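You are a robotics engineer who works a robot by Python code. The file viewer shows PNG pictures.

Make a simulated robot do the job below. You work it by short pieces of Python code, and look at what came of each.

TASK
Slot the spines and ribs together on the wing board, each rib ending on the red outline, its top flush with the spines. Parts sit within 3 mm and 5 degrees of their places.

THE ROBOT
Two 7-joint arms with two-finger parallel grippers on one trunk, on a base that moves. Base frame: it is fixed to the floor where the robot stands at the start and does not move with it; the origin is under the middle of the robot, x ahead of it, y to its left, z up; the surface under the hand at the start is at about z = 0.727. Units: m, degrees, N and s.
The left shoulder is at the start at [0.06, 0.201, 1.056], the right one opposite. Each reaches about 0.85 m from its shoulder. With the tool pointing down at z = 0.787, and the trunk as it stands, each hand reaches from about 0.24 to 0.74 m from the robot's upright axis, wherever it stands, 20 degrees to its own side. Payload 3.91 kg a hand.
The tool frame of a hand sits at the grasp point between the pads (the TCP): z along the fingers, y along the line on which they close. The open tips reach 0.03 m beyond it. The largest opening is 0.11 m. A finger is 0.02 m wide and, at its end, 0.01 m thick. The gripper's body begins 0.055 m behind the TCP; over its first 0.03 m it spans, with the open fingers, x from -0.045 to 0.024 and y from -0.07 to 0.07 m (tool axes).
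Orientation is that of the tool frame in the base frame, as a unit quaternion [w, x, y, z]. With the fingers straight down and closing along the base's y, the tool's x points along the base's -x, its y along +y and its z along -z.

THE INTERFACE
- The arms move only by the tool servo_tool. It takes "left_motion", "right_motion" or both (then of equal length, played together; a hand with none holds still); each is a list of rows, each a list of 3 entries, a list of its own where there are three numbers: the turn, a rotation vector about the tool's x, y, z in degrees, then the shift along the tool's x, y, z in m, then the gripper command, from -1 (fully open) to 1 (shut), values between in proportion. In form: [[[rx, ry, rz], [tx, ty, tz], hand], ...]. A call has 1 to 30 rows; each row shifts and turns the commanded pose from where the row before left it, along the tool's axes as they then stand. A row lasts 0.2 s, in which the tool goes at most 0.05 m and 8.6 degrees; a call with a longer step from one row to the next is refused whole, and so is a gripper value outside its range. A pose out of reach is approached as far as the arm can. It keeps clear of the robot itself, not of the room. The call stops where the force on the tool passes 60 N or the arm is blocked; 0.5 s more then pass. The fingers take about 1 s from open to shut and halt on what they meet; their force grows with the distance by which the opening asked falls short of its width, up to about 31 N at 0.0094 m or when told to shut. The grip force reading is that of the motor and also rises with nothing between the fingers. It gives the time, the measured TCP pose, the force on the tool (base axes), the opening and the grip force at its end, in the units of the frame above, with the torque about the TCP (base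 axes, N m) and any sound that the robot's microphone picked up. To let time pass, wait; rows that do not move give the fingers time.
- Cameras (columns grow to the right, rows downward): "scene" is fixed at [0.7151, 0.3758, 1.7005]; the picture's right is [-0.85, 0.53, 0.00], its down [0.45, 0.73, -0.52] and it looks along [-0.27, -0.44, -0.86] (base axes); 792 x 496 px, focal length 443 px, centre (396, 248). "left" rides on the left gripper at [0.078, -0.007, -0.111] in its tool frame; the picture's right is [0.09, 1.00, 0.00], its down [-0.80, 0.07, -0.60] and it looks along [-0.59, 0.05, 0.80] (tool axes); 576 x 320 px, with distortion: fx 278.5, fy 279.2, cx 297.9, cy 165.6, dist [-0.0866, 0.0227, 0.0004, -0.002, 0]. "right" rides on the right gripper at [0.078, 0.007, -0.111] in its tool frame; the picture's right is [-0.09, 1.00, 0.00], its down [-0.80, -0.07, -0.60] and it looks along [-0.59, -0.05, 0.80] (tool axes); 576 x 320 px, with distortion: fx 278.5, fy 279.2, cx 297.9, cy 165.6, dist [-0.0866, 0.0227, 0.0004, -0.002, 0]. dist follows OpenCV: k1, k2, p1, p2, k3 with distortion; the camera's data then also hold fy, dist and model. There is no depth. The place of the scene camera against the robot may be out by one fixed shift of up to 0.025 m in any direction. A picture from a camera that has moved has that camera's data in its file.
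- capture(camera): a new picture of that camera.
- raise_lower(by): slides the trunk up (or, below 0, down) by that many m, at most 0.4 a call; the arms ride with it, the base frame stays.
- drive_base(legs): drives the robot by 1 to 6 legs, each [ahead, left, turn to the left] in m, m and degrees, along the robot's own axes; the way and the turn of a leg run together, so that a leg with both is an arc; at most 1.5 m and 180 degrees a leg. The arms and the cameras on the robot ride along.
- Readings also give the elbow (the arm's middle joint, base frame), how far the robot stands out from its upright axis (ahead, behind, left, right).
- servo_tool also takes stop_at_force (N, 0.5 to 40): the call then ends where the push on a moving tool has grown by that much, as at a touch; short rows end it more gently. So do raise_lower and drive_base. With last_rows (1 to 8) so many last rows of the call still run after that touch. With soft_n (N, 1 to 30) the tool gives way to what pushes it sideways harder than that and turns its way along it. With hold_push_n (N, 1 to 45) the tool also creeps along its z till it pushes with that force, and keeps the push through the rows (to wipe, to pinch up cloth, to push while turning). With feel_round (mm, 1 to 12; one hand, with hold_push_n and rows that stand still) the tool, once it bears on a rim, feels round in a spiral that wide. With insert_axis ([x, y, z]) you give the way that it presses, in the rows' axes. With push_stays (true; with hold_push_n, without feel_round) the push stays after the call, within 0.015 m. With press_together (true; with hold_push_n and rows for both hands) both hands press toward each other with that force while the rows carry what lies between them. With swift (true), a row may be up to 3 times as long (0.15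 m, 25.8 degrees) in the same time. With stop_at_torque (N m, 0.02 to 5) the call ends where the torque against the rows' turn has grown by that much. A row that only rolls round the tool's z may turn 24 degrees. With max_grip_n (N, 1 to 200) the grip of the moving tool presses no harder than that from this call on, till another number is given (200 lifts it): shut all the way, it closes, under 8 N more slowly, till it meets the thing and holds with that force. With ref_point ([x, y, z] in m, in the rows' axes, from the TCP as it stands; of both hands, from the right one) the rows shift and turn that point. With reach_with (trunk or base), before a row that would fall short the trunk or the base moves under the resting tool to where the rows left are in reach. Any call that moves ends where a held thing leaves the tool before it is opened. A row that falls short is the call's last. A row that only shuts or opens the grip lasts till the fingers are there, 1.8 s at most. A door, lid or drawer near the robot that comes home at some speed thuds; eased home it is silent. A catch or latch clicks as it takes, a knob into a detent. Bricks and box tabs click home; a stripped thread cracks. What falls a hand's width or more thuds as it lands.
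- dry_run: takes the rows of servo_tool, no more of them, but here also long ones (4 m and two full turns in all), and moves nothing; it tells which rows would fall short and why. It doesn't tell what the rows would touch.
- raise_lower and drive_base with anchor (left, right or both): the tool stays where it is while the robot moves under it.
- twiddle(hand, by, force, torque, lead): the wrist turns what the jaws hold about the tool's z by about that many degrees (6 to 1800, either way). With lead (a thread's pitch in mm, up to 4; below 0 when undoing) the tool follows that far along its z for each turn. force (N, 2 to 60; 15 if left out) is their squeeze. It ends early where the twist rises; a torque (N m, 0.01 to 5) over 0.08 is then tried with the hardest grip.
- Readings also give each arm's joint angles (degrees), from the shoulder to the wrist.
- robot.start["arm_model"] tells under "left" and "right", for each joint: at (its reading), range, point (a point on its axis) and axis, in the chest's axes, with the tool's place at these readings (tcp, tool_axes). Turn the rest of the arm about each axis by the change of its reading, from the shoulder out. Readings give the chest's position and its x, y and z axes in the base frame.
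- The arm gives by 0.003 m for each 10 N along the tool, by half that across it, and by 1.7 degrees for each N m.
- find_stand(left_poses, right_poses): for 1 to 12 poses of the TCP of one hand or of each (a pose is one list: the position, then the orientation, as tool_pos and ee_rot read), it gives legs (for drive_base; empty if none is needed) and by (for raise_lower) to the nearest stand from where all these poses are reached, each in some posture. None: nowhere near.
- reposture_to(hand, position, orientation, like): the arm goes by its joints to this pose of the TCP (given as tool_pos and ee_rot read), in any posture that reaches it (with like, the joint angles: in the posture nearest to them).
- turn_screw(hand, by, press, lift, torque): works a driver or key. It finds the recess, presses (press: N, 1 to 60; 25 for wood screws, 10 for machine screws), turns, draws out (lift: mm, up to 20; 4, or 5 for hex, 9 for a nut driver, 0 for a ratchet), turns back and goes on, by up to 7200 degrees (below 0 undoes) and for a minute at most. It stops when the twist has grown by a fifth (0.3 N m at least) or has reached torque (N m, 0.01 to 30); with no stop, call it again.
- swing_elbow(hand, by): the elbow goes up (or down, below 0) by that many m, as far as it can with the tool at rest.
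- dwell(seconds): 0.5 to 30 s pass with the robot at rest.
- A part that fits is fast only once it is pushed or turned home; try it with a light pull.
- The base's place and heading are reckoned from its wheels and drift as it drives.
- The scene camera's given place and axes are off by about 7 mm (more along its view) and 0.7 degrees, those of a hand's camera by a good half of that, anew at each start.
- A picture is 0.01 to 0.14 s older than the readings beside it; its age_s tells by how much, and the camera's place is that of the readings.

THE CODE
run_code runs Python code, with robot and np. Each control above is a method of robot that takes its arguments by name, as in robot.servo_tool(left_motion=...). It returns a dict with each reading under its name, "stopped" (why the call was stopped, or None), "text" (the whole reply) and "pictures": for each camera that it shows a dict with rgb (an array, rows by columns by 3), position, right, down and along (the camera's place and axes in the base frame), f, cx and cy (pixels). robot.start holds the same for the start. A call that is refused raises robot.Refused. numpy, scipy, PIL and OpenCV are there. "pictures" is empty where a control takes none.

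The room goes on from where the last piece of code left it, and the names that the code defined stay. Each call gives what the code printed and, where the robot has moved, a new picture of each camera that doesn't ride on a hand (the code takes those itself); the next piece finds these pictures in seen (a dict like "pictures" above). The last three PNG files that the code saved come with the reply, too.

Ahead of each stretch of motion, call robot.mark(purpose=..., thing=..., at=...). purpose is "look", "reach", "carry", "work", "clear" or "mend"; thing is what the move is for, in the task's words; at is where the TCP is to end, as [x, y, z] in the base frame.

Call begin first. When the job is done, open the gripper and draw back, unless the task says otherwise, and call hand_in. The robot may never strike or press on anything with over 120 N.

Request:
begin()

```text
The code runs in /workdir/runs/start0.
time: 0.0
left_tool_pos: [0.4326, 0.1023, 0.9562]
left_ee_rot: [-0.001, -0.001, 1.0, 0.0]
left_contact_force: [-1.0, 0.0, -0.8]
left_wrist_torque: [-0.01, 0.01, 0.0]
left_gripper_width: 0.1101
left_grip_force: 0.0
left_joint angles: [-20.2, 31.4, -1.3, 104.3, -23.0, 53.4, 34.3]
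left_elbow: [0.2263, 0.2435, 1.3447]
right_tool_pos: [0.3551, -0.2678, 1.0407]
right_ee_rot: [-0.001, 0.0, 1.0, 0.0]
right_contact_force: [0.1, 0.1, 0.8]
right_wrist_torque: [0.01, 0.0, 0.02]
right_gripper_width: 0.1099
right_grip_force: 0.0
right_joint angles: [5.2, 2.3, 5.8, 113.7, -22.3, 66.0, 10.1]
right_elbow: [0.0755, -0.321, 1.3746]
trunk travel left (down, up): [-0.5, 0.09]
robot x, y, heading: [-0.0022, -0.0016, 0.0]
stands out: [0.49, 0.287, 0.308, 0.384]
chest position: [0.0014, -0.0007, 1.0556]
chest axes: [[1.0, 0.0, -0.0015], [0.0, 1.0, 0.0004], [0.0015, -0.0004, 1.0]]
at 0 s; pictures: scene
```

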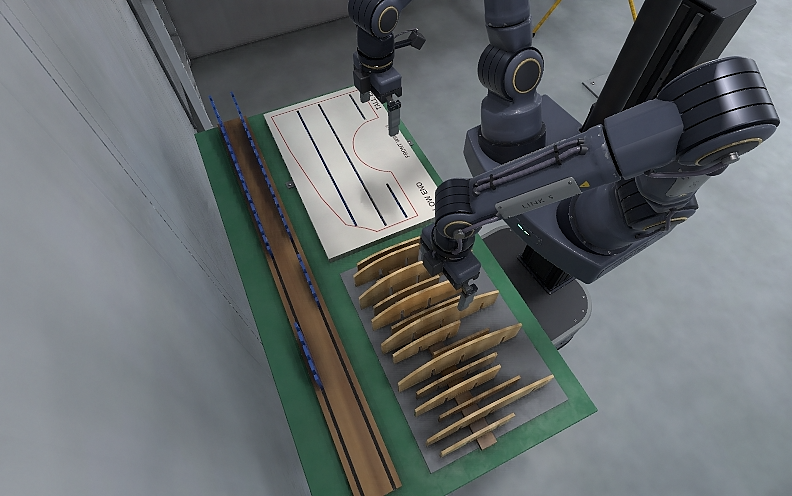

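```python
from PIL import Image
import cv2, json
print(robot.start.keys())
print(robot.start['text'])
for c in ['scene','left','right']:
    r=robot.capture(camera=c)
    p=r['pictures'][c]
    print(c,{k:v for k,v in p.items() if k!='rgb'})
    im=Image.fromarray(p['rgb'])
    im=im.resize((im.width*2,im.height*2),Image.LANCZOS)
    im.save(f'{c}0.png')
print(robot.start['arm_model'])
```

```text
dict_keys(['stopped', 'text', 'time', 'left_tool_pos', 'left_ee_rot', 'left_contact_force', 'left_wrist_torque', 'left_gripper_width', 'left_grip_force', 'left_joint angles', 'left_elbow', 'right_tool_pos', 'right_ee_rot', 'right_contact_force', 'right_wrist_torque', 'right_gripper_width', 'right_grip_force', 'right_joint angles', 'right_elbow', 'trunk travel left (down, up)', 'robot x, y, heading', 'stands out', 'chest position', 'chest axes', 'pictures', 'arm_model'])
time: 0.0
left_tool_pos: [0.4326, 0.1023, 0.9562]
left_ee_rot: [-0.001, -0.001, 1.0, 0.0]
left_contact_force: [-1.0, 0.0, -0.8]
left_wrist_torque: [-0.01, 0.01, 0.0]
left_gripper_width: 0.1101
left_grip_force: 0.0
left_joint angles: [-20.2, 31.4, -1.3, 104.3, -23.0, 53.4, 34.3]
left_elbow: [0.2263, 0.2435, 1.3447]
right_tool_pos: [0.3551, -0.2678, 1.0407]
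right_ee_rot: [-0.001, 0.0, 1.0, 0.0]
right_contact_force: [0.1, 0.1, 0.8]
right_wrist_torque: [0.01, 0.0, 0.02]
right_gripper_width: 0.1099
right_grip_force: 0.0
right_joint angles: [5.2, 2.3, 5.8, 113.7, -22.3, 66.0, 10.1]
right_elbow: [0.0755, -0.321, 1.3746]
trunk travel left (down, up): [-0.5, 0.09]
robot x, y, heading: [-0.0022, -0.0016, 0.0]
stands out: [0.49, 0.287, 0.308, 0.384]
chest position: [0.0014, -0.0007, 1.0556]
chest axes: [[1.0, 0.0, -0.0015], [0.0, 1.0, 0.0004], [0.0015, -0.0004, 1.0]]
scene {'position': array([0.7151, 0.3758, 1.7005]), 'right': array([-0.849 ,  0.5285,  0.    ]), 'down': array([ 0.4525,  0.7269, -0.5166]), 'along': array([-0.273 , -0.4386, -0.8562]), 'f': 442.8, 'cx': 396.0, 'cy': 248.0, 'age_s': 0.052}
left {'position': array([0.3571, 0.0944, 1.0682]), 'right': array([-8.850e-02,  9.961e-01, -5.000e-04]), 'down': array([0.8013, 0.0715, 0.5939]), 'along': array([ 0.5916,  0.0522, -0.8045]), 'f': 278.5, 'cx': 297.9, 'cy': 165.6, 'fy': 279.2, 'dist': array([-0.0866,  0.0227,  0.0004, -0.002 ,  0.    ]), 'model': 'radial', 'age_s': 0.022}
right {'position': array([ 0.2779, -0.2626,  1.1513]), 'right': array([0.0892, 0.996 , 0.002 ]), 'down': array([ 0.8001, -0.0727,  0.5955]), 'along': array([ 0.5932, -0.0516, -0.8034]), 'f': 278.5, 'cx': 297.9, 'cy': 165.6, 'fy': 279.2, 'dist': array([-0.0866,  0.0227,  0.0004, -0.002 ,  0.    ]), 'model': 'radial', 'age_s': 0.028}
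{'left': {'at': [-20.23, 31.43, -1.3, 104.25, -22.96, 53.37, 34.34], 'range': [[-129.0, 129.0], [-84.0, 118.0], [-147.0, 147.0], [2.0, 152.0], [-164.0, 164.0], [-115.0, 115.0], [-172.0, 172.0]], 'point': [[0.0586, 0.1466, -0.1509], [0.0584, 0.2018, 0.0002], [0.1079, 0.2144, 0.0878], [0.2233, 0.2436, 0.2923], [0.2896, 0.1984, 0.2329], [0.4305, 0.1023, 0.1066], [0.4306, 0.1023, 0.0366]], 'axis': [[-0.0014, 0.3433, 0.9392], [0.3463, 0.8813, -0.3216], [-0.4879, -0.1236, -0.8641], [0.328, 0.8914, -0.3127], [-0.6639, 0.453, 0.5951], [0.5642, 0.8257, 0.0009], [-0.0021, 0.0004, 1.0]], 'slides': [False, False, False, False, False, False, False], 'tcp': [0.4309, 0.1022, -0.0984], 'tool_axes': [[-1.0, 0.0, -0.0021], [0.0, 1.0, -0.0004], [0.0021, -0.0004, -1.0]]}, 'right': {'at': [5.23, 2.26, 5.83, 113.69, -22.29, 65.95, 10.12], 'range': [[-129.0, 129.0], [-84.0, 118.0], [-147.0, 147.0], [2.0, 152.0], [-164.0, 164.0], [-115.0, 115.0], [-172.0, 172.0]], 'point': [[0.0586, -0.1458, -0.1508], [0.0584, -0.201, 0.0004], [0.0623, -0.236, 0.0955], [0.0712, -0.3178, 0.3173], [0.161, -0.3018, 0.2768], [0.352, -0.2678, 0.1907], [0.3521, -0.2678, 0.1207]], 'axis': [[0.0014, 0.3425, -0.9395], [0.0906, 0.9356, 0.3412], [0.0379, -0.3456, 0.9376], [-0.0111, 0.9381, 0.3462], [0.8998, 0.1604, -0.4057], [-0.1757, 0.9844, -0.0005], [0.002, -0.0002, -1.0]], 'slides': [False, False, False, False, False, False, False], 'tcp': [0.3524, -0.2678, -0.0143], 'tool_axes': [[-1.0, 0.0, -0.002], [0.0, 1.0, -0.0002], [0.002, -0.0002, -1.0]]}}
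at 0 s; pictures: scene0.png, left0.png, right0.png
```

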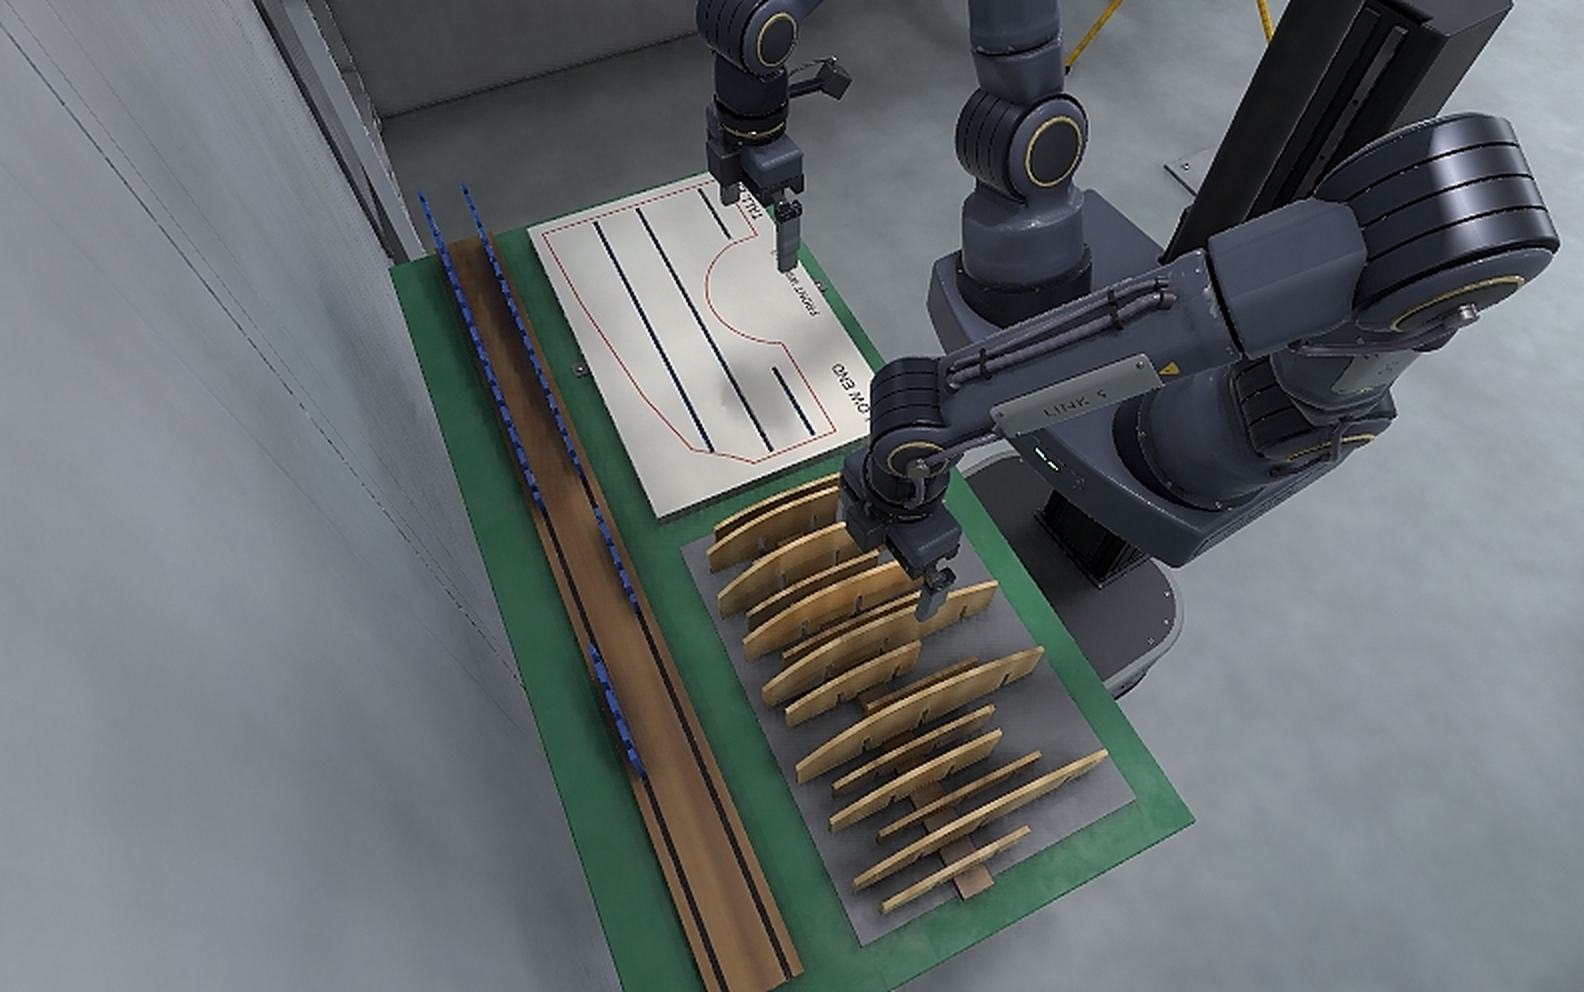

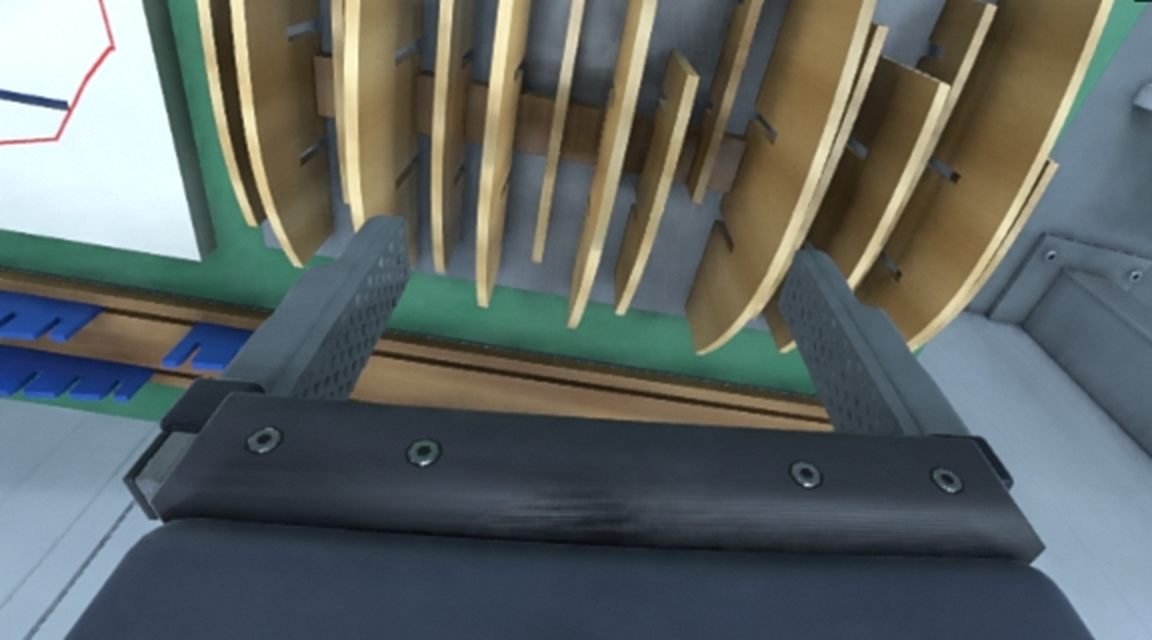

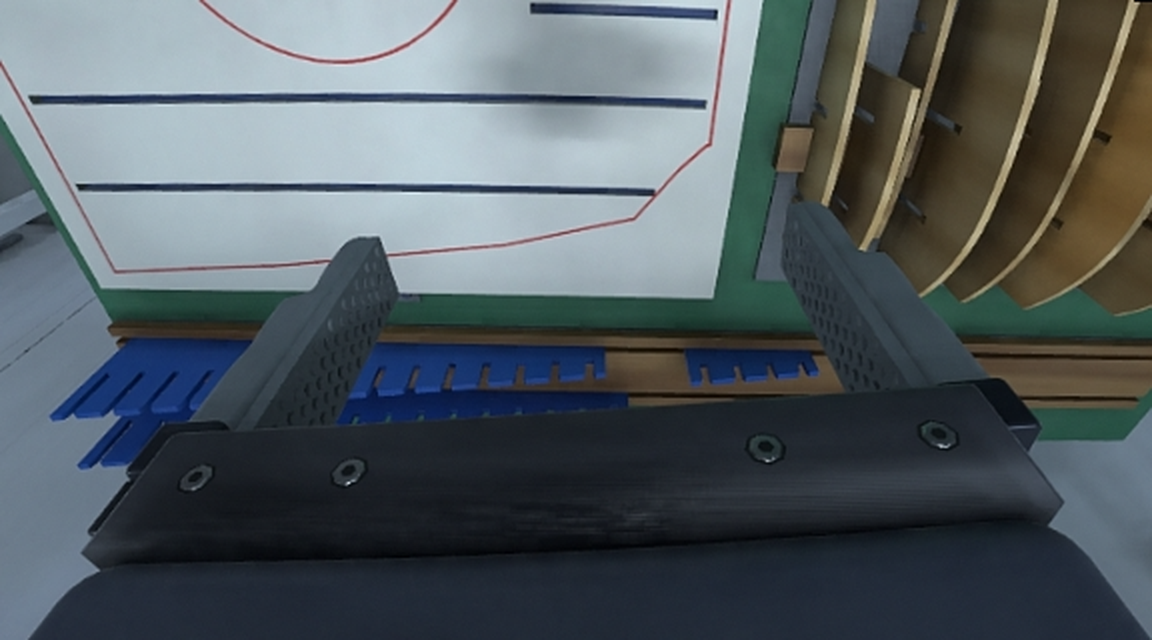

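```python
S0=robot.capture(camera='scene')['pictures']['scene']
L0=robot.capture(camera='left')['pictures']['left']
R0=robot.capture(camera='right')['pictures']['right']
def crop(p,x0,y0,x1,y1,s,name):
    rgb=p['rgb'] if isinstance(p,dict) else p
    im=Image.fromarray(rgb).crop((x0,y0,x1,y1)).resize((int((x1-x0)*s),int((y1-y0)*s)),Image.BICUBIC)
    im.save(name)
crop(S0,190,70,460,280,5,'a.png')
crop(S0,330,220,600,490,5,'b.png')
crop(S0,190,80,420,496,3,'c.png')
```

```text
at 0 s; pictures: a.png, b.png, c.png
```

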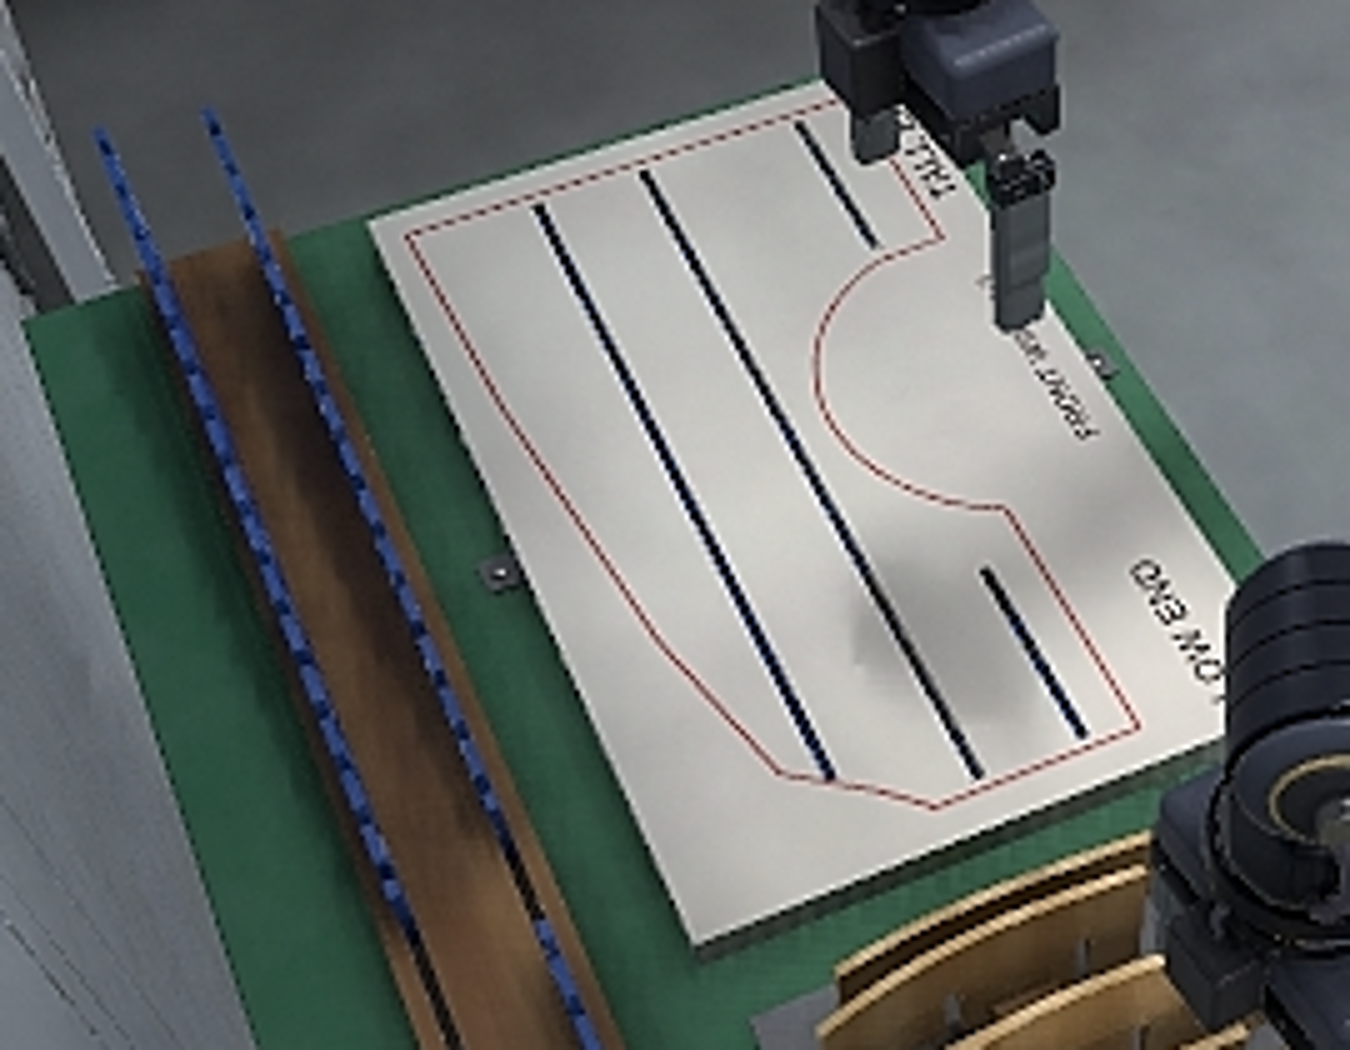

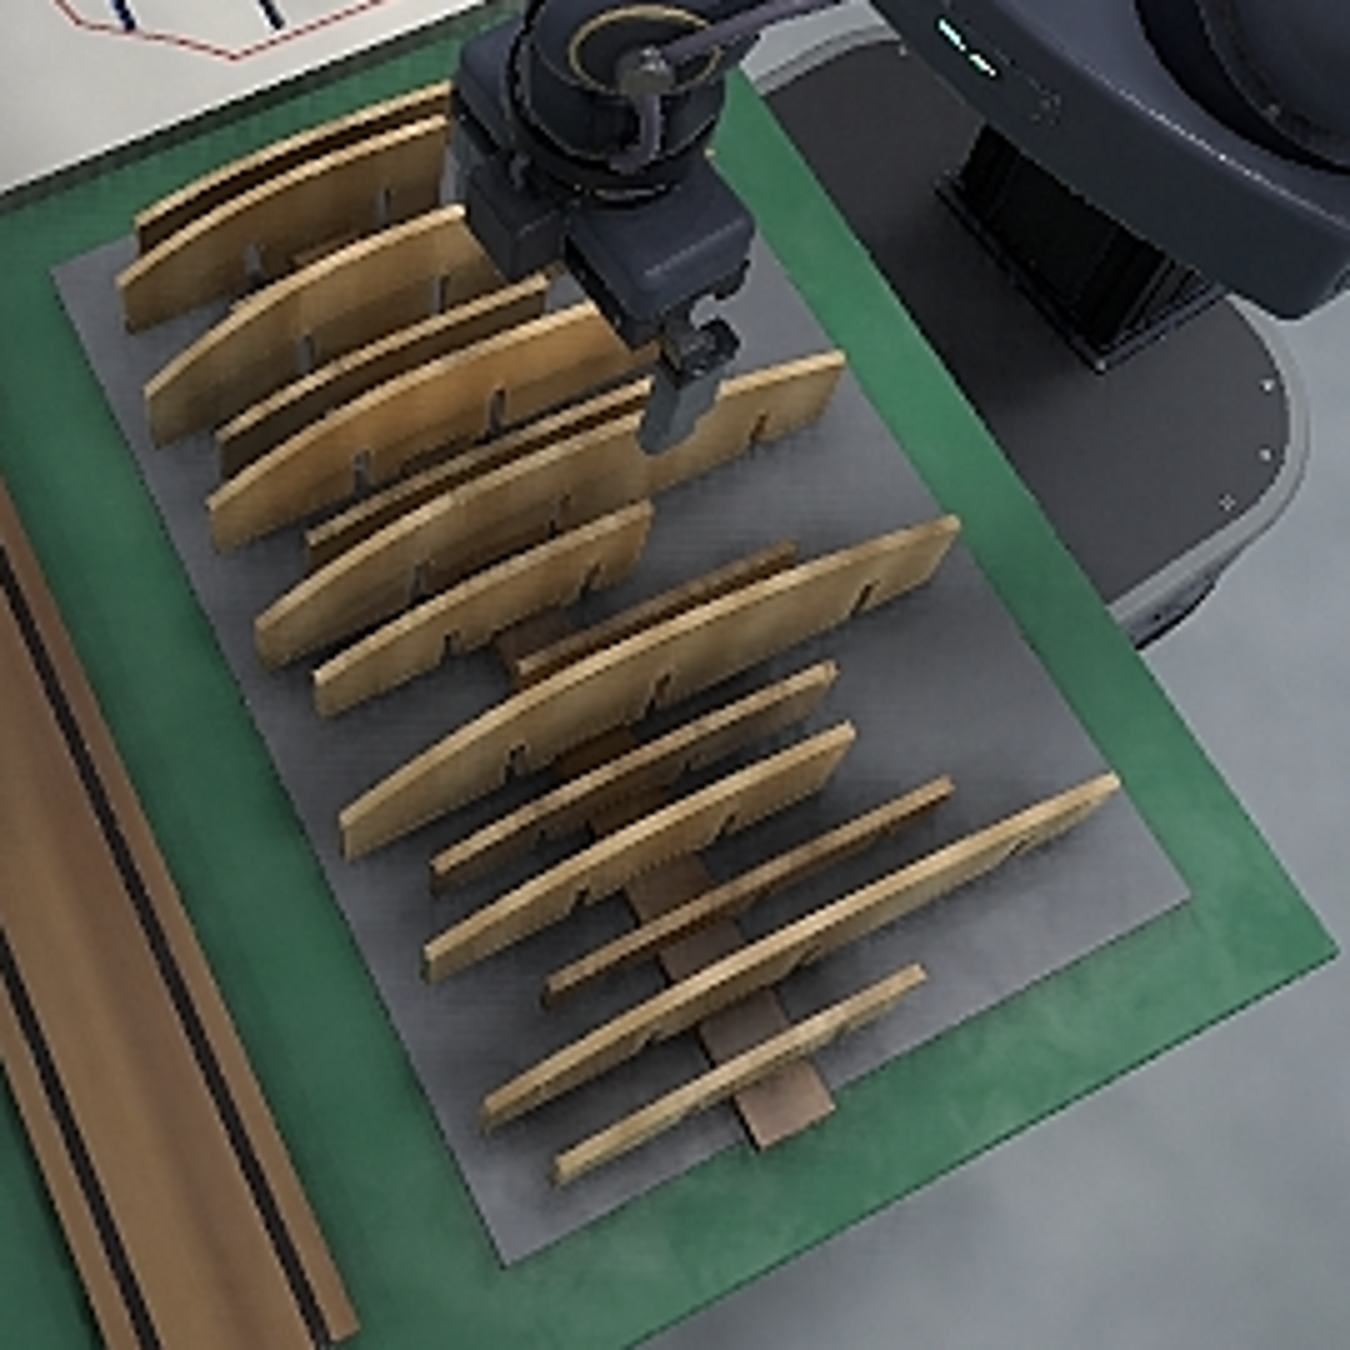

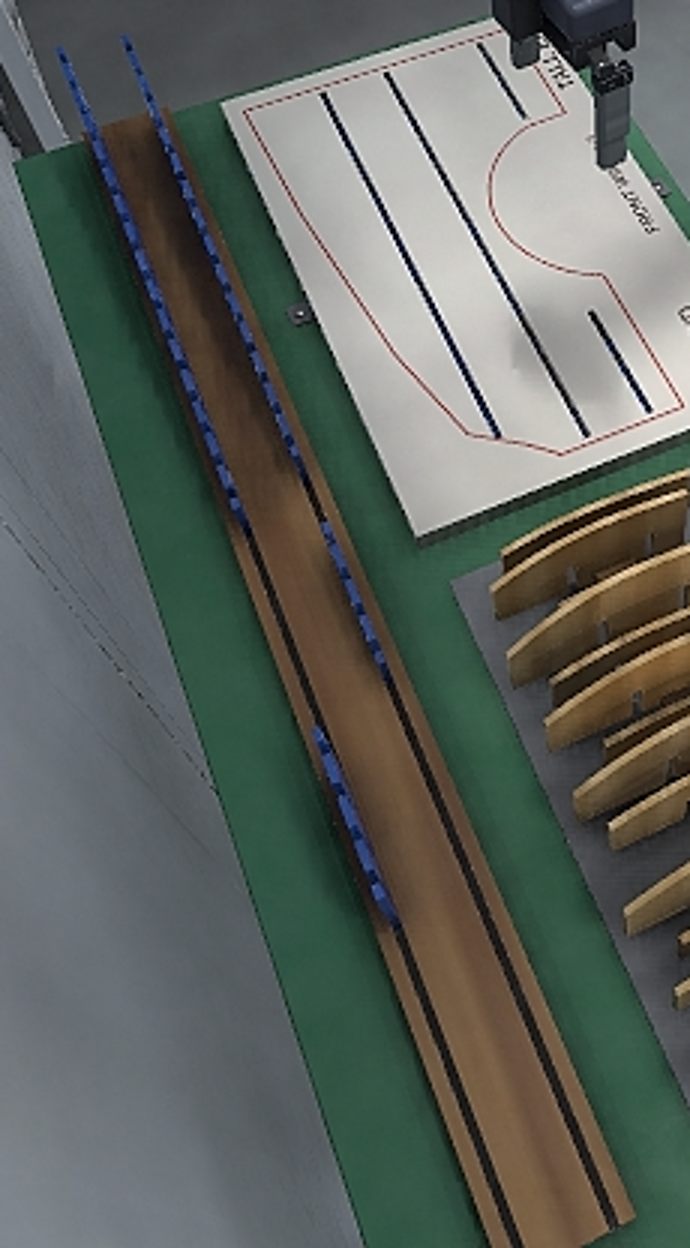

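```python
from scipy.spatial.transform import Rotation as Rot
from scipy.optimize import least_squares
from PIL import ImageDraw
def camR(p): 
    M=np.array([p['right'],p['down'],p['along']],float)
    U,_,Vt=np.linalg.svd(M); return U@Vt
def proj(p,X):
    X=np.asarray(X,float); c=(X-p['position'])@camR(p).T
    x=c[...,0]/c[...,2]; y=c[...,1]/c[...,2]
    if 'dist' in p:
        k1,k2,p1,p2,k3=p['dist']; r2=x*x+y*y
        rad=1+k1*r2+k2*r2*r2+k3*r2**3
        x,y=x*rad+2*p1*x*y+p2*(r2+2*x*x), y*rad+p1*(r2+2*y*y)+2*p2*x*y
    return np.stack([p['f']*x+p['cx'],p.get('fy',p['f'])*y+p['cy']],-1)
def ray(p,uv):
    uv=np.asarray(uv,float)
    xd=(uv[...,0]-p['cx'])/p['f']; yd=(uv[...,1]-p['cy'])/p.get('fy',p['f'])
    x,y=xd.copy(),yd.copy()
    if 'dist' in p:
        k1,k2,p1,p2,k3=p['dist']
        for _ in range(30):
            r2=x*x+y*y; rad=1+k1*r2+k2*r2*r2+k3*r2**3
            x,y=(xd-(2*p1*x*y+p2*(r2+2*x*x)))/rad,(yd-(p1*(r2+2*y*y)+2*p2*x*y))/rad
    d=np.stack([x,y,np.ones_like(x)],-1)@camR(p)
    return d/np.linalg.norm(d,axis=-1,keepdims=True)
def onplane(p,uv,z,ax=2):
    d=ray(p,uv); t=(z-p['position'][ax])/d[...,ax]
    return p['position']+d*t[...,None]
def tri(obs):
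    A=np.zeros((3,3));b=np.zeros(3)
    for p,uv in obs:
        d=ray(p,uv);M=np.eye(3)-np.outer(d,d);A+=M;b+=M@p['position']
    X=np.linalg.solve(A,b)
    return X,[np.round(proj(p,X)-np.array(uv),1) for p,uv in obs]
def ortho(p,z,x0,x1,y0,y1,res=0.001):
    # up = +x, left = +y
    xs=np.arange(x1,x0,-res); ys=np.arange(y1,y0,-res)
    X,Y=np.meshgrid(xs,ys,indexing='ij')
    P=np.stack([X,Y,np.full_like(X,z)],-1)
    uv=proj(p,P).astype(np.float32)
    c=(P-p['position'])@camR(p).T
    bad=(c[...,2]<0.01)|((c[...,0]**2+c[...,1]**2)/c[...,2]**2>3)
    uv[bad]=-10
    return cv2.remap(p['rgb'],uv[...,0],uv[...,1],cv2.INTER_CUBIC)
def grid(img,x0,x1,y0,y1,res,step=0.05):
    im=Image.fromarray(img); d=ImageDraw.Draw(im)
    for x in np.arange(np.ceil(x0/step)*step,x1,step):
        r=(x1-x)/res; d.line([(0,r),(12,r)],fill=(255,255,0)); d.text((14,r-5),f'{x:.2f}',fill=(255,255,0))
    for y in np.arange(np.ceil(y0/step)*step,y1,step):
        c=(y1-y)/res; d.line([(c,0),(c,12)],fill=(255,255,0)); d.text((c-12,14),f'{y:.2f}',fill=(255,255,0))
    return im
# triangulate groove ends
pairs={'g1 tall':((190+540/5,70+205/5),(77/2,187/2)),'g1 low':((190+830/5,70+778/5),(655/2,192/2)),
'g2 tall':((190+643/5,70+172/5),(31/2,100/2)),'g2 low':((190+980/5,70+777/5),(706/2,104/2)),
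'g3 low':((190+1085/5,70+737/5),(717/2,14/2)),'g3 in':((190+985/5,70+568/5),(531/2,9/2)),
'corner':((190+695/5,70+945/5),(713/2,297/2)),'corner2':((190+370/5,70+222/5),(101/2,288/2))}
for k,(a,b) in pairs.items():
    print(k,tri([(S0,np.array(a)-.5),(R0,np.array(b)-.5)]))
grid(ortho(S0,0.735,0.15,0.85,-0.7,0.65),0.15,0.85,-0.7,0.65,0.001).save('a.png')
grid(ortho(R0,0.735,0.15,0.85,-0.7,0.65),0.15,0.85,-0.7,0.65,0.001).save('b.png')
grid(ortho(L0,0.735,0.15,0.85,-0.7,0.65),0.15,0.85,-0.7,0.65,0.001).save('c.png')
```

```text
g1 tall (array([ 0.40176578, -0.71164788,  0.72856089]), [array([0.5, 0.9]), array([-2.1,  0.8])])
g1 low (array([ 0.45713183, -0.23357039,  0.73169492]), [array([1.4, 0.5]), array([-1.5,  2. ])])
g2 tall (array([ 0.33260402, -0.70510582,  0.72738196]), [array([0.6, 1.1]), array([-2.7,  0.9])])
g2 low (array([ 0.39057852, -0.19317017,  0.73279362]), [array([0.9, 0.1]), array([-1. ,  1.5])])
g3 low (array([ 0.33062406, -0.1859362 ,  0.73359349]), [array([0.6, 0. ]), array([-0.7,  1.1])])
g3 in (array([ 0.31716943, -0.30990542,  0.73667301]), [array([0.7, 0.1]), array([-0.8,  1.4])])
corner (array([ 0.56399386, -0.18330607,  0.72747801]), [array([1.4, 0.5]), array([-1.3,  1.6])])
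corner2 (array([ 0.49860414, -0.75519366,  0.72700147]), [array([0.5, 1.1]), array([-2. ,  0.9])])
at 0 s; pictures: a.png, b.png, c.png
```

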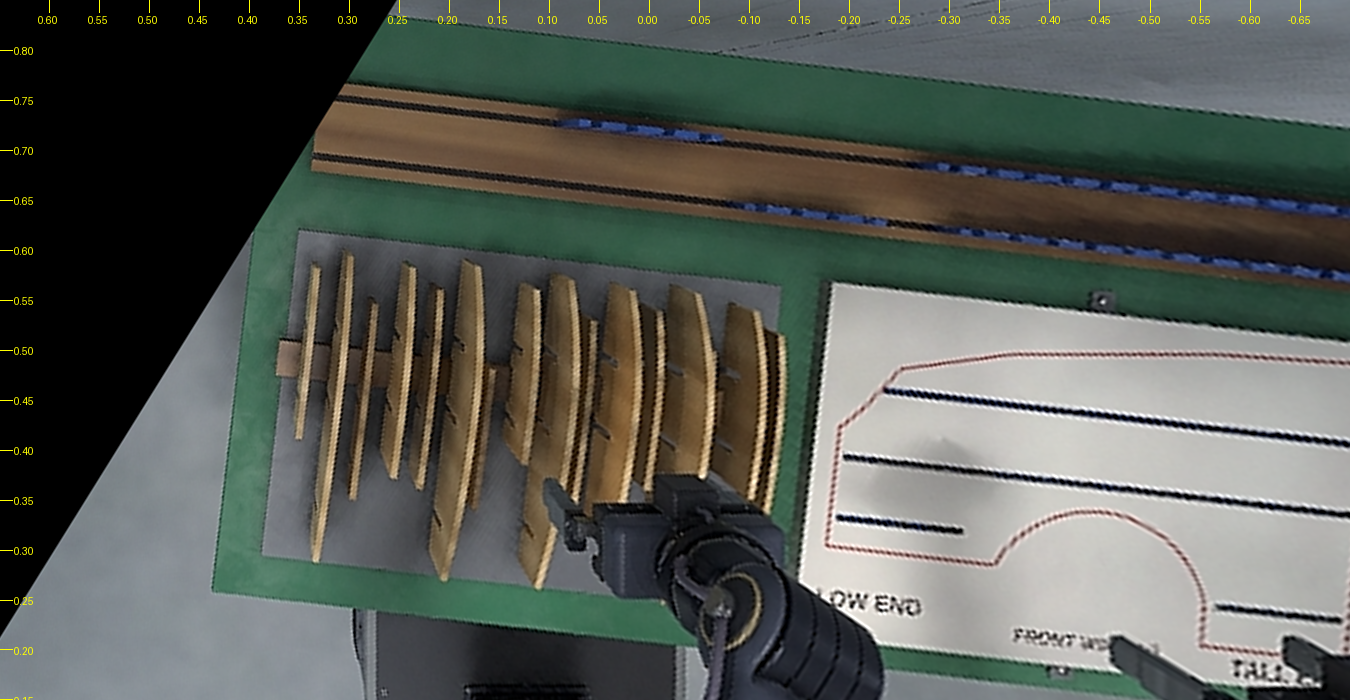

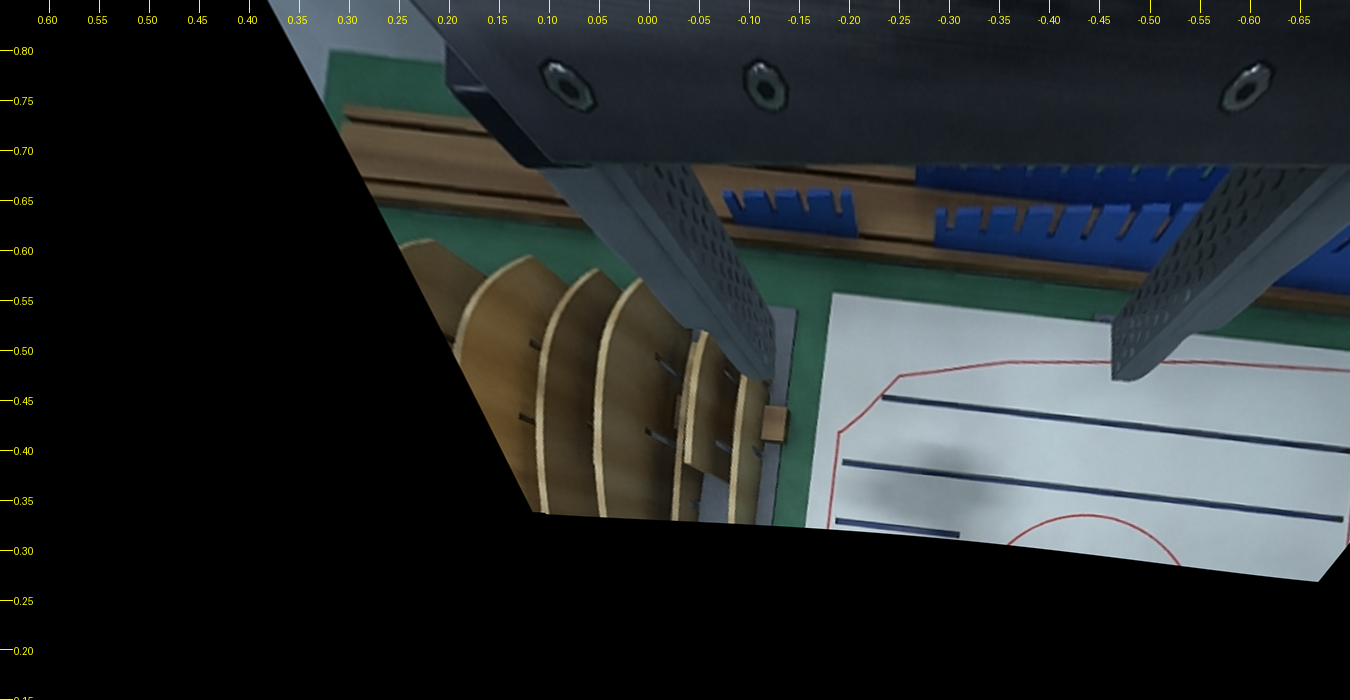

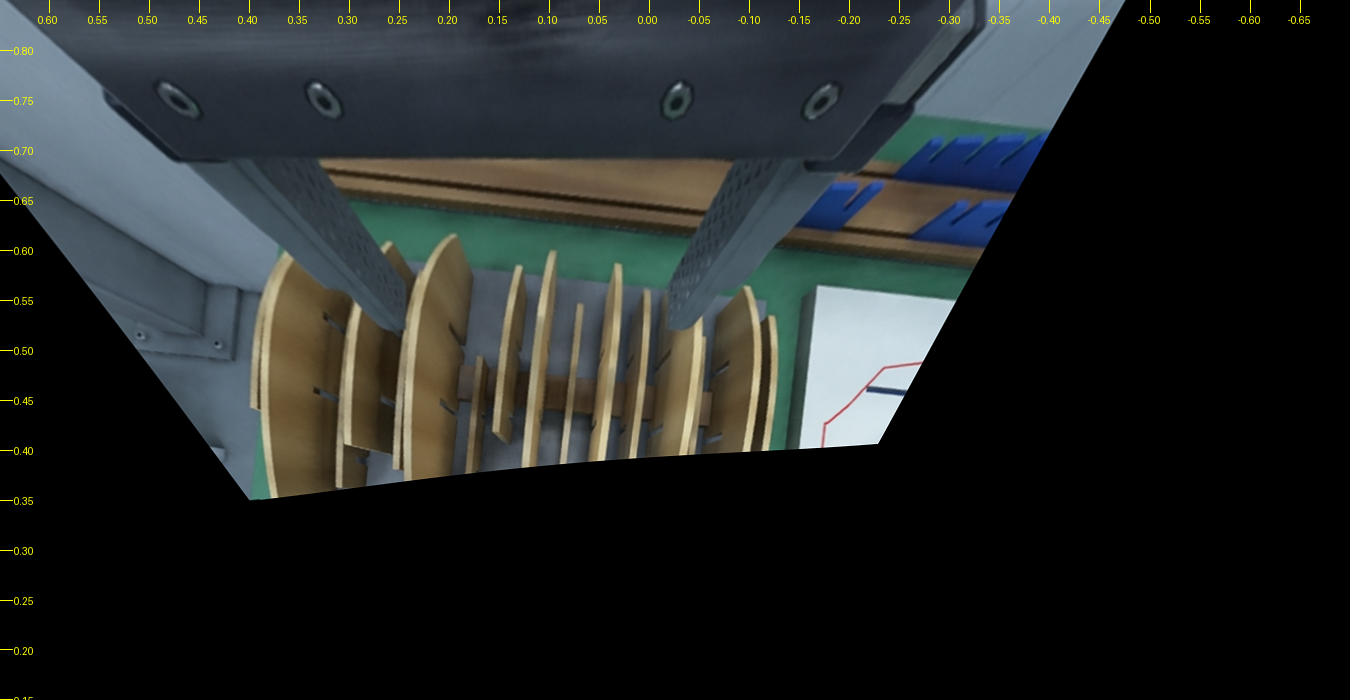

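```python
crop(S0,440,60,720,360,4,'a.png')
crop(R0,0,130,440,250,3.5,'b.png')
crop(L0,90,0,576,200,3,'c.png')
for z in [0.70,0.75,0.8,0.85,0.9]:
    print(z,[np.round(onplane(S0,np.array(uv)/2,z),3) for uv in [(930,310),(1180,565),(935,260),(1045,460)]])
for z in [0.2,0.3,0.4,0.5]:
    print(z,[np.round(onplane(S0,np.array(uv)/2,z),3) for uv in [(1035,515),(1100,588),(1150,563),(1180,620)]])
def qtool(yaw,tilt=0):
    # tool down, yaw about z
    R=Rot.from_euler('z',yaw,degrees=True)*Rot.from_matrix(np.diag([-1,1,-1.]))*Rot.from_euler('y',tilt,degrees=True)
    x,y,z,w=R.as_quat(); return [w,x,y,z]
poses=[[0.585,-0.52,0.80]+qtool(-96.5),[0.645,-0.52,0.80]+qtool(-96.5),[0.635,-0.145,0.77]+qtool(-96.5),[0.71,0.02,0.79]+qtool(-96.5),
 [0.49,0.335,0.78]+qtool(-6.5),[0.33,-0.70,0.83]+qtool(-6.5),[0.36,-0.2,0.77]+qtool(-6.5),[0.23,-0.63,0.8]+qtool(-96.5),[0.325,-0.25,0.77]+qtool(-96.5)]
try:
    r=robot.find_stand(right_poses=poses); print(r['text'])
except Exception as e:
    print(e)
    r=robot.find_stand(right_poses=[[p[:3],p[3:]] for p in poses]); print(r['text'])
```

```text
0.7 [array([ 0.046, -0.305,  0.7  ]), array([0.035, 0.208, 0.7  ]), array([-0.024, -0.386,  0.7  ]), array([ 0.076, -0.004,  0.7  ])]
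0.75 [array([ 0.079, -0.271,  0.75 ]), array([0.069, 0.216, 0.75 ]), array([ 0.013, -0.348,  0.75 ]), array([0.107, 0.015, 0.75 ])]
0.8 [array([ 0.113, -0.237,  0.8  ]), array([0.103, 0.225, 0.8  ]), array([ 0.05, -0.31,  0.8 ]), array([0.139, 0.034, 0.8  ])]
0.85 [array([ 0.146, -0.203,  0.85 ]), array([0.137, 0.233, 0.85 ]), array([ 0.087, -0.272,  0.85 ]), array([0.171, 0.053, 0.85 ])]
0.9 [array([ 0.179, -0.169,  0.9  ]), array([0.171, 0.241, 0.9  ]), array([ 0.124, -0.234,  0.9  ]), array([0.203, 0.072, 0.9  ])]
0.2 [array([-0.143, -0.105,  0.2  ]), array([-0.144,  0.08 ,  0.2  ]), array([-0.26 ,  0.091,  0.2  ]), array([-0.225,  0.206,  0.2  ])]
0.3 [array([-0.086, -0.073,  0.3  ]), array([-0.087,  0.1  ,  0.3  ]), array([-0.195,  0.11 ,  0.3  ]), array([-0.162,  0.217,  0.3  ])]
0.4 [array([-0.029, -0.041,  0.4  ]), array([-0.03,  0.12,  0.4 ]), array([-0.13 ,  0.129,  0.4  ]), array([-0.099,  0.228,  0.4  ])]
0.5 [array([ 0.028, -0.009,  0.5  ]), array([0.027, 0.139, 0.5  ]), array([-0.065,  0.148,  0.5  ]), array([-0.037,  0.24 ,  0.5  ])]
legs: None
by: None
at 0 s; pictures: scene, a.png, b.png, c.png
```

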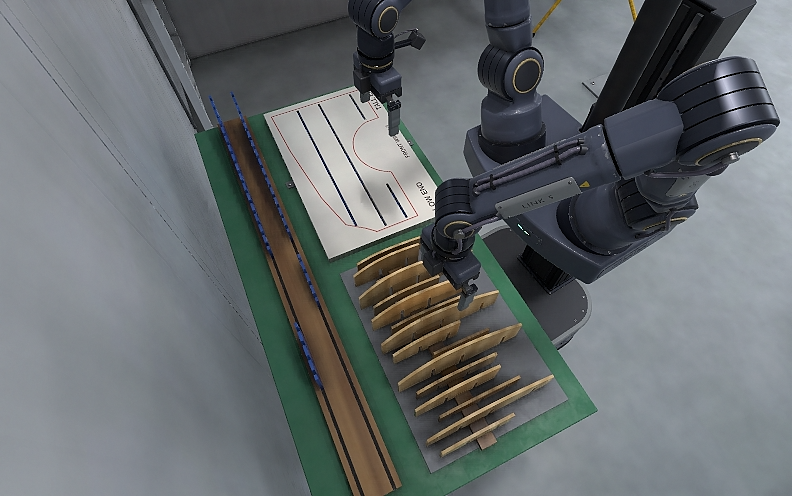

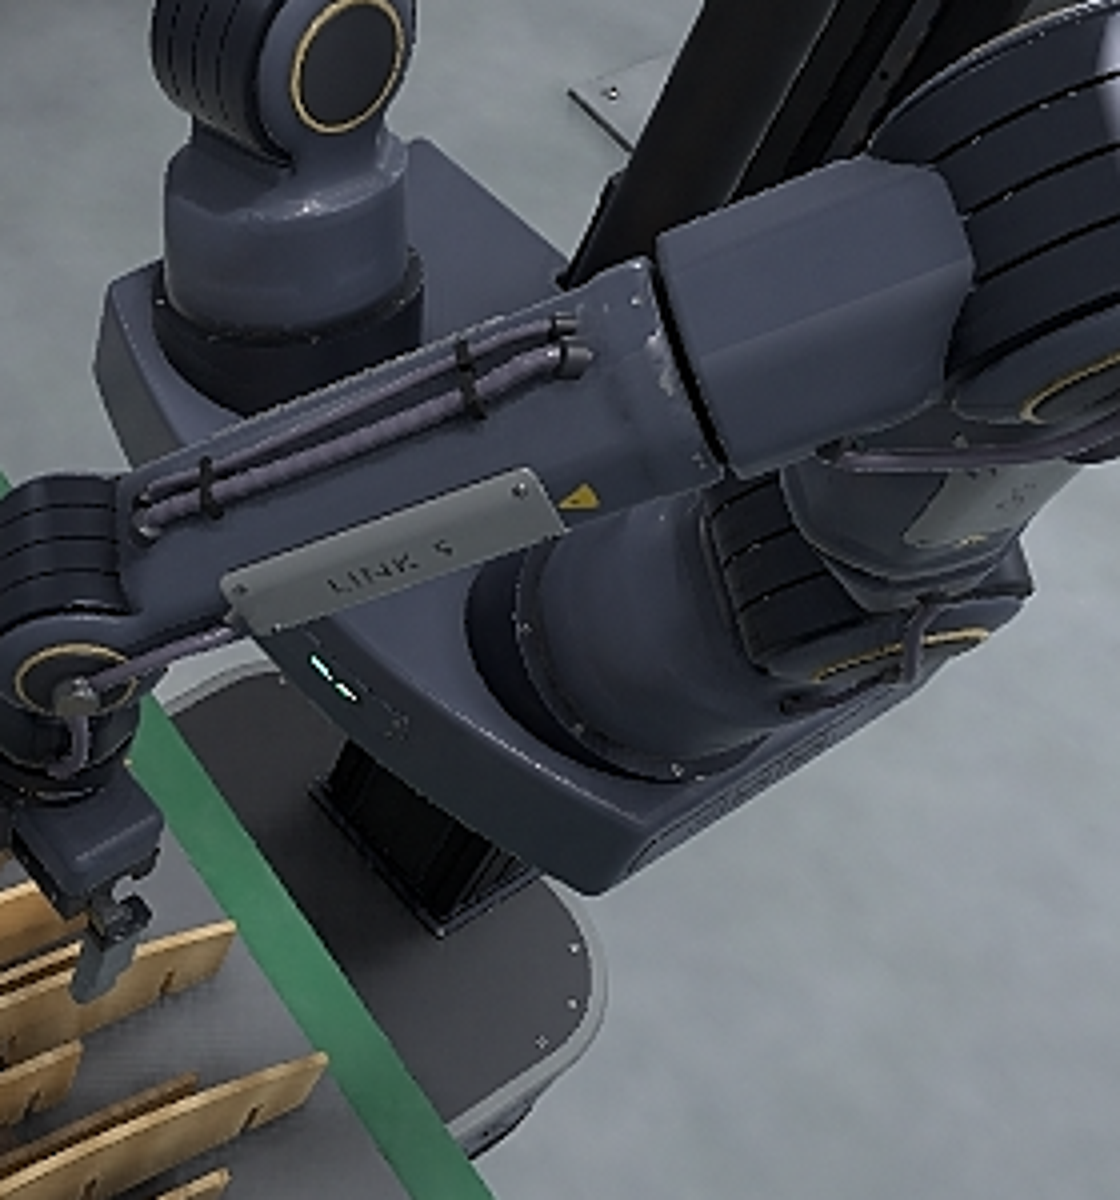

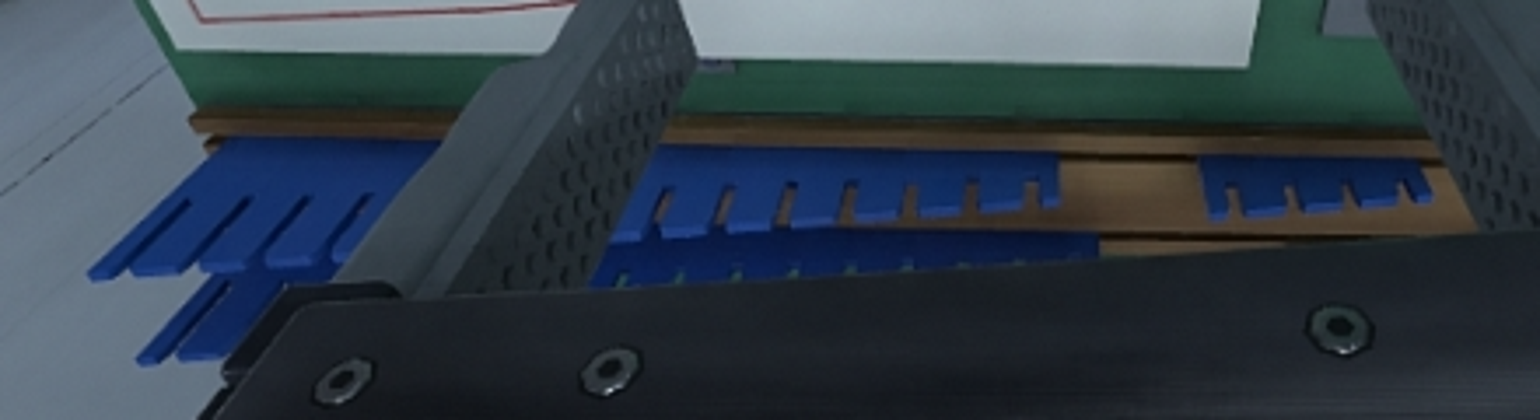

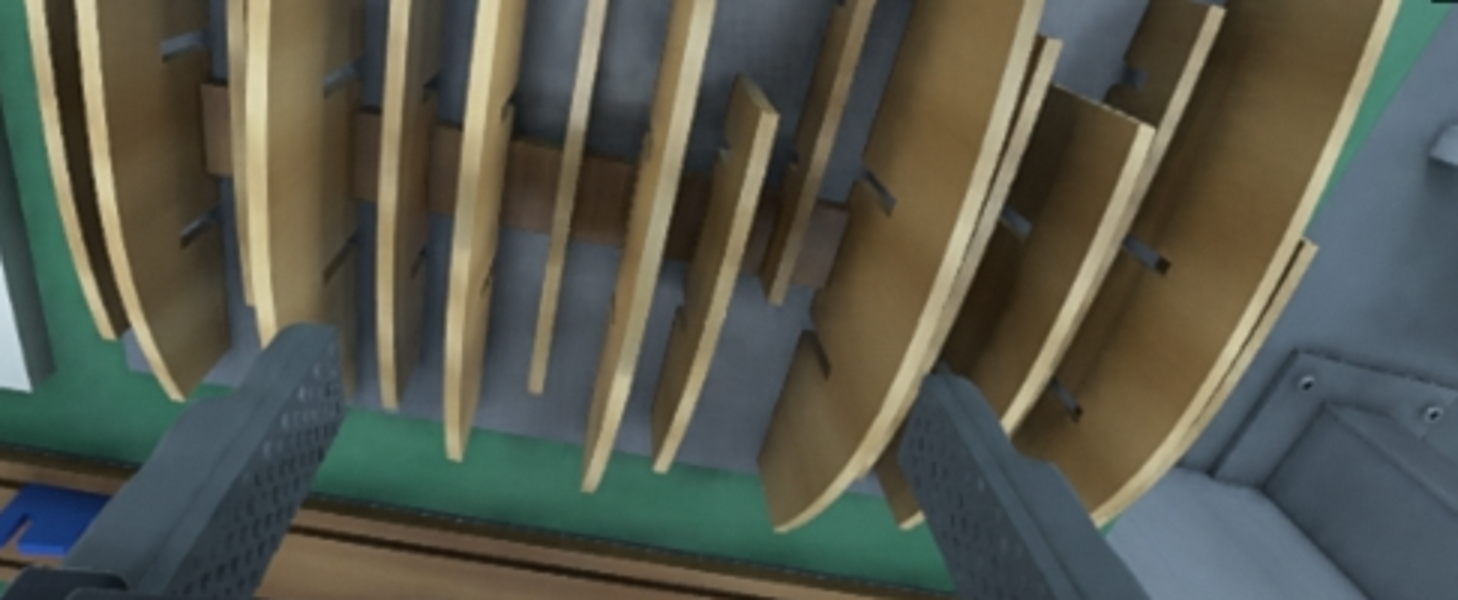

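```python
AM=robot.start['arm_model']
def fk(side,q,full=False):
    m=AM[side]; R=np.eye(3); t=np.zeros(3); pts=[]
    for i in range(7):
        a=np.array(m['axis'][i]);a/=np.linalg.norm(a);p=np.array(m['point'][i])
        pts.append(R@p+t)
        Ri=Rot.from_rotvec(a*np.radians(q[i]-m['at'][i])).as_matrix()
        ti=p-Ri@p
        t=R@ti+t; R=R@Ri
    P=R@np.array(m['tcp'])+t; T=R@np.array(m['tool_axes']).T
    return (P,T,np.array(pts)) if full else (P,T)
# max wrist reach
for q4 in [2,5,10,15,20,25,30,40,50]:
    P,T,pts=fk('right',[0,30,0,q4,0,60,0],True); print(q4,np.linalg.norm(pts[5]-pts[1]))
def fs(side,ps):
    r=robot.find_stand(**{side+'_poses':ps}); return r['text'].replace('\n','; ')
print('ribs',fs('right',[poses[4],poses[5],poses[6]]))
print('spines',fs('right',[poses[i] for i in (0,1,2,3,7,8)]))
for i,p in enumerate(poses): print(i,p[:3],fs('right',[p]))
```

```text
2 0.6499347508738625
5 0.6494162089073249
10 0.6475648063346849
15 0.6444827199159026
20 0.640175845338669
25 0.6346524221088103
30 0.6279230187679772
40 0.6109000737326412
50 0.5892373219768621
ribs legs: [[0.075, 0.075, 0.0]]; by: 0.0
spines legs: [[0.15, 0.0, 0.0], [0.0, 0.0, 30.0]]; by: -0.3
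0 [0.585, -0.52, 0.8] legs: [[0.075, -0.075, 0.0]]; by: 0.0
1 [0.645, -0.52, 0.8] legs: [[0.075, -0.225, 0.0]]; by: 0.0
2 [0.635, -0.145, 0.77] legs: [[0.075, 0.0, 0.0]]; by: 0.0
3 [0.71, 0.02, 0.79] legs: [[0.075, 0.0, 0.0], [0.0, 0.0, 30.0]]; by: 0.0
4 [0.49, 0.335, 0.78] legs: [[0.0, 0.225, 0.0], [0.0, 0.0, 15.0]]; by: 0.0
5 [0.33, -0.7, 0.83] legs: [[0.0, -0.075, 0.0]]; by: 0.0
6 [0.36, -0.2, 0.77] legs: []; by: 0.0
7 [0.23, -0.63, 0.8] legs: []; by: 0.0
8 [0.325, -0.25, 0.77] legs: []; by: 0.0
at 0 s; pictures: scene
```

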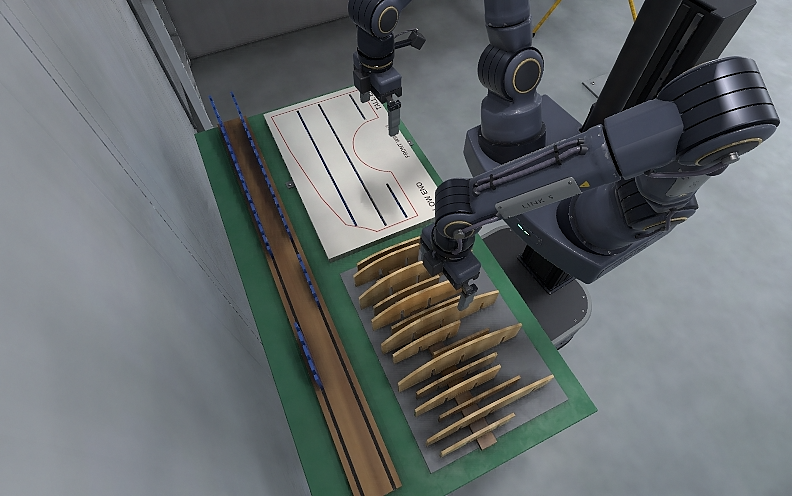

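```python
D0=np.diag([-1,1,-1.])
def Rt(yaw,tilt=0,roll=0):
    return (Rot.from_euler('z',yaw,degrees=True)*Rot.from_matrix(D0)*Rot.from_euler('y',tilt,degrees=True)*Rot.from_euler('x',roll,degrees=True)).as_matrix()
def q2R(q): return Rot.from_quat([q[1],q[2],q[3],q[0]]).as_matrix()
last=robot.start
def pose(side,r=None):
    r=r or last
    return np.array(r[side+'_tool_pos'],float),q2R(r[side+'_ee_rot'])
def torows(P0,R0_,seq):
    rows=[];P,R=P0,R0_
    for (P1,R1,g) in seq:
        rv=Rot.from_matrix(R.T@R1).as_rotvec(degrees=True); t=R.T@(np.array(P1)-P)
        rows.append([[float(v) for v in rv],[float(v) for v in t],float(g)]); P,R=np.array(P1,float),R1
    return rows
def dry(side,seq):
    P,R=pose(side); r=robot.dry_run(**{side+'_motion':torows(P,R,seq)}); return r['text']
for sh in [np.array([0.08,0.04,0])]:
  for name,p,yaw in [('s1',[0.585,-0.52,0.80],-96.5),('s2',[0.645,-0.52,0.80],-96.5),('s2b',[0.645,-0.52,0.80],83.5),('s3',[0.635,-0.145,0.77],-96.5),('s3b',[0.635,-0.145,0.77],83.5),('s4',[0.71,0.02,0.79],-96.5),('s4b',[0.71,0.02,0.79],83.5),
     ('tall',[0.33,-0.70,0.83],-6.5),('low',[0.36,-0.2,0.77],-6.5),('g4',[0.23,-0.63,0.8],-96.5),('g3',[0.325,-0.25,0.77],-96.5),('g4b',[0.23,-0.63,0.8],83.5),('g3b',[0.325,-0.25,0.77],83.5)]:
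    p=np.array(p)-sh
    print(name,dry('right',[(p+[0,0,0.1],Rt(yaw),0),(p,Rt(yaw),0)]))
```

```text
s1 every row is in reach
s2 every row is in reach
s2b every row is in reach
s3 every row is in reach
s3b every row is in reach
s4 every row is in reach
s4b every row is in reach
tall every row is in reach
low right hand would fall short: row 2 (row 2: the arm would meet the robot's body; short by 0.008 m and 0.0 degrees; the last pose is in reach with the trunk moved by -0.05 m; with reach_with the robot looks for a place from which the rows are in reach)
g4 every row is in reach
g3 every row is in reach
g4b every row is in reach
g3b every row is in reach
at 0 s; pictures: scene
```

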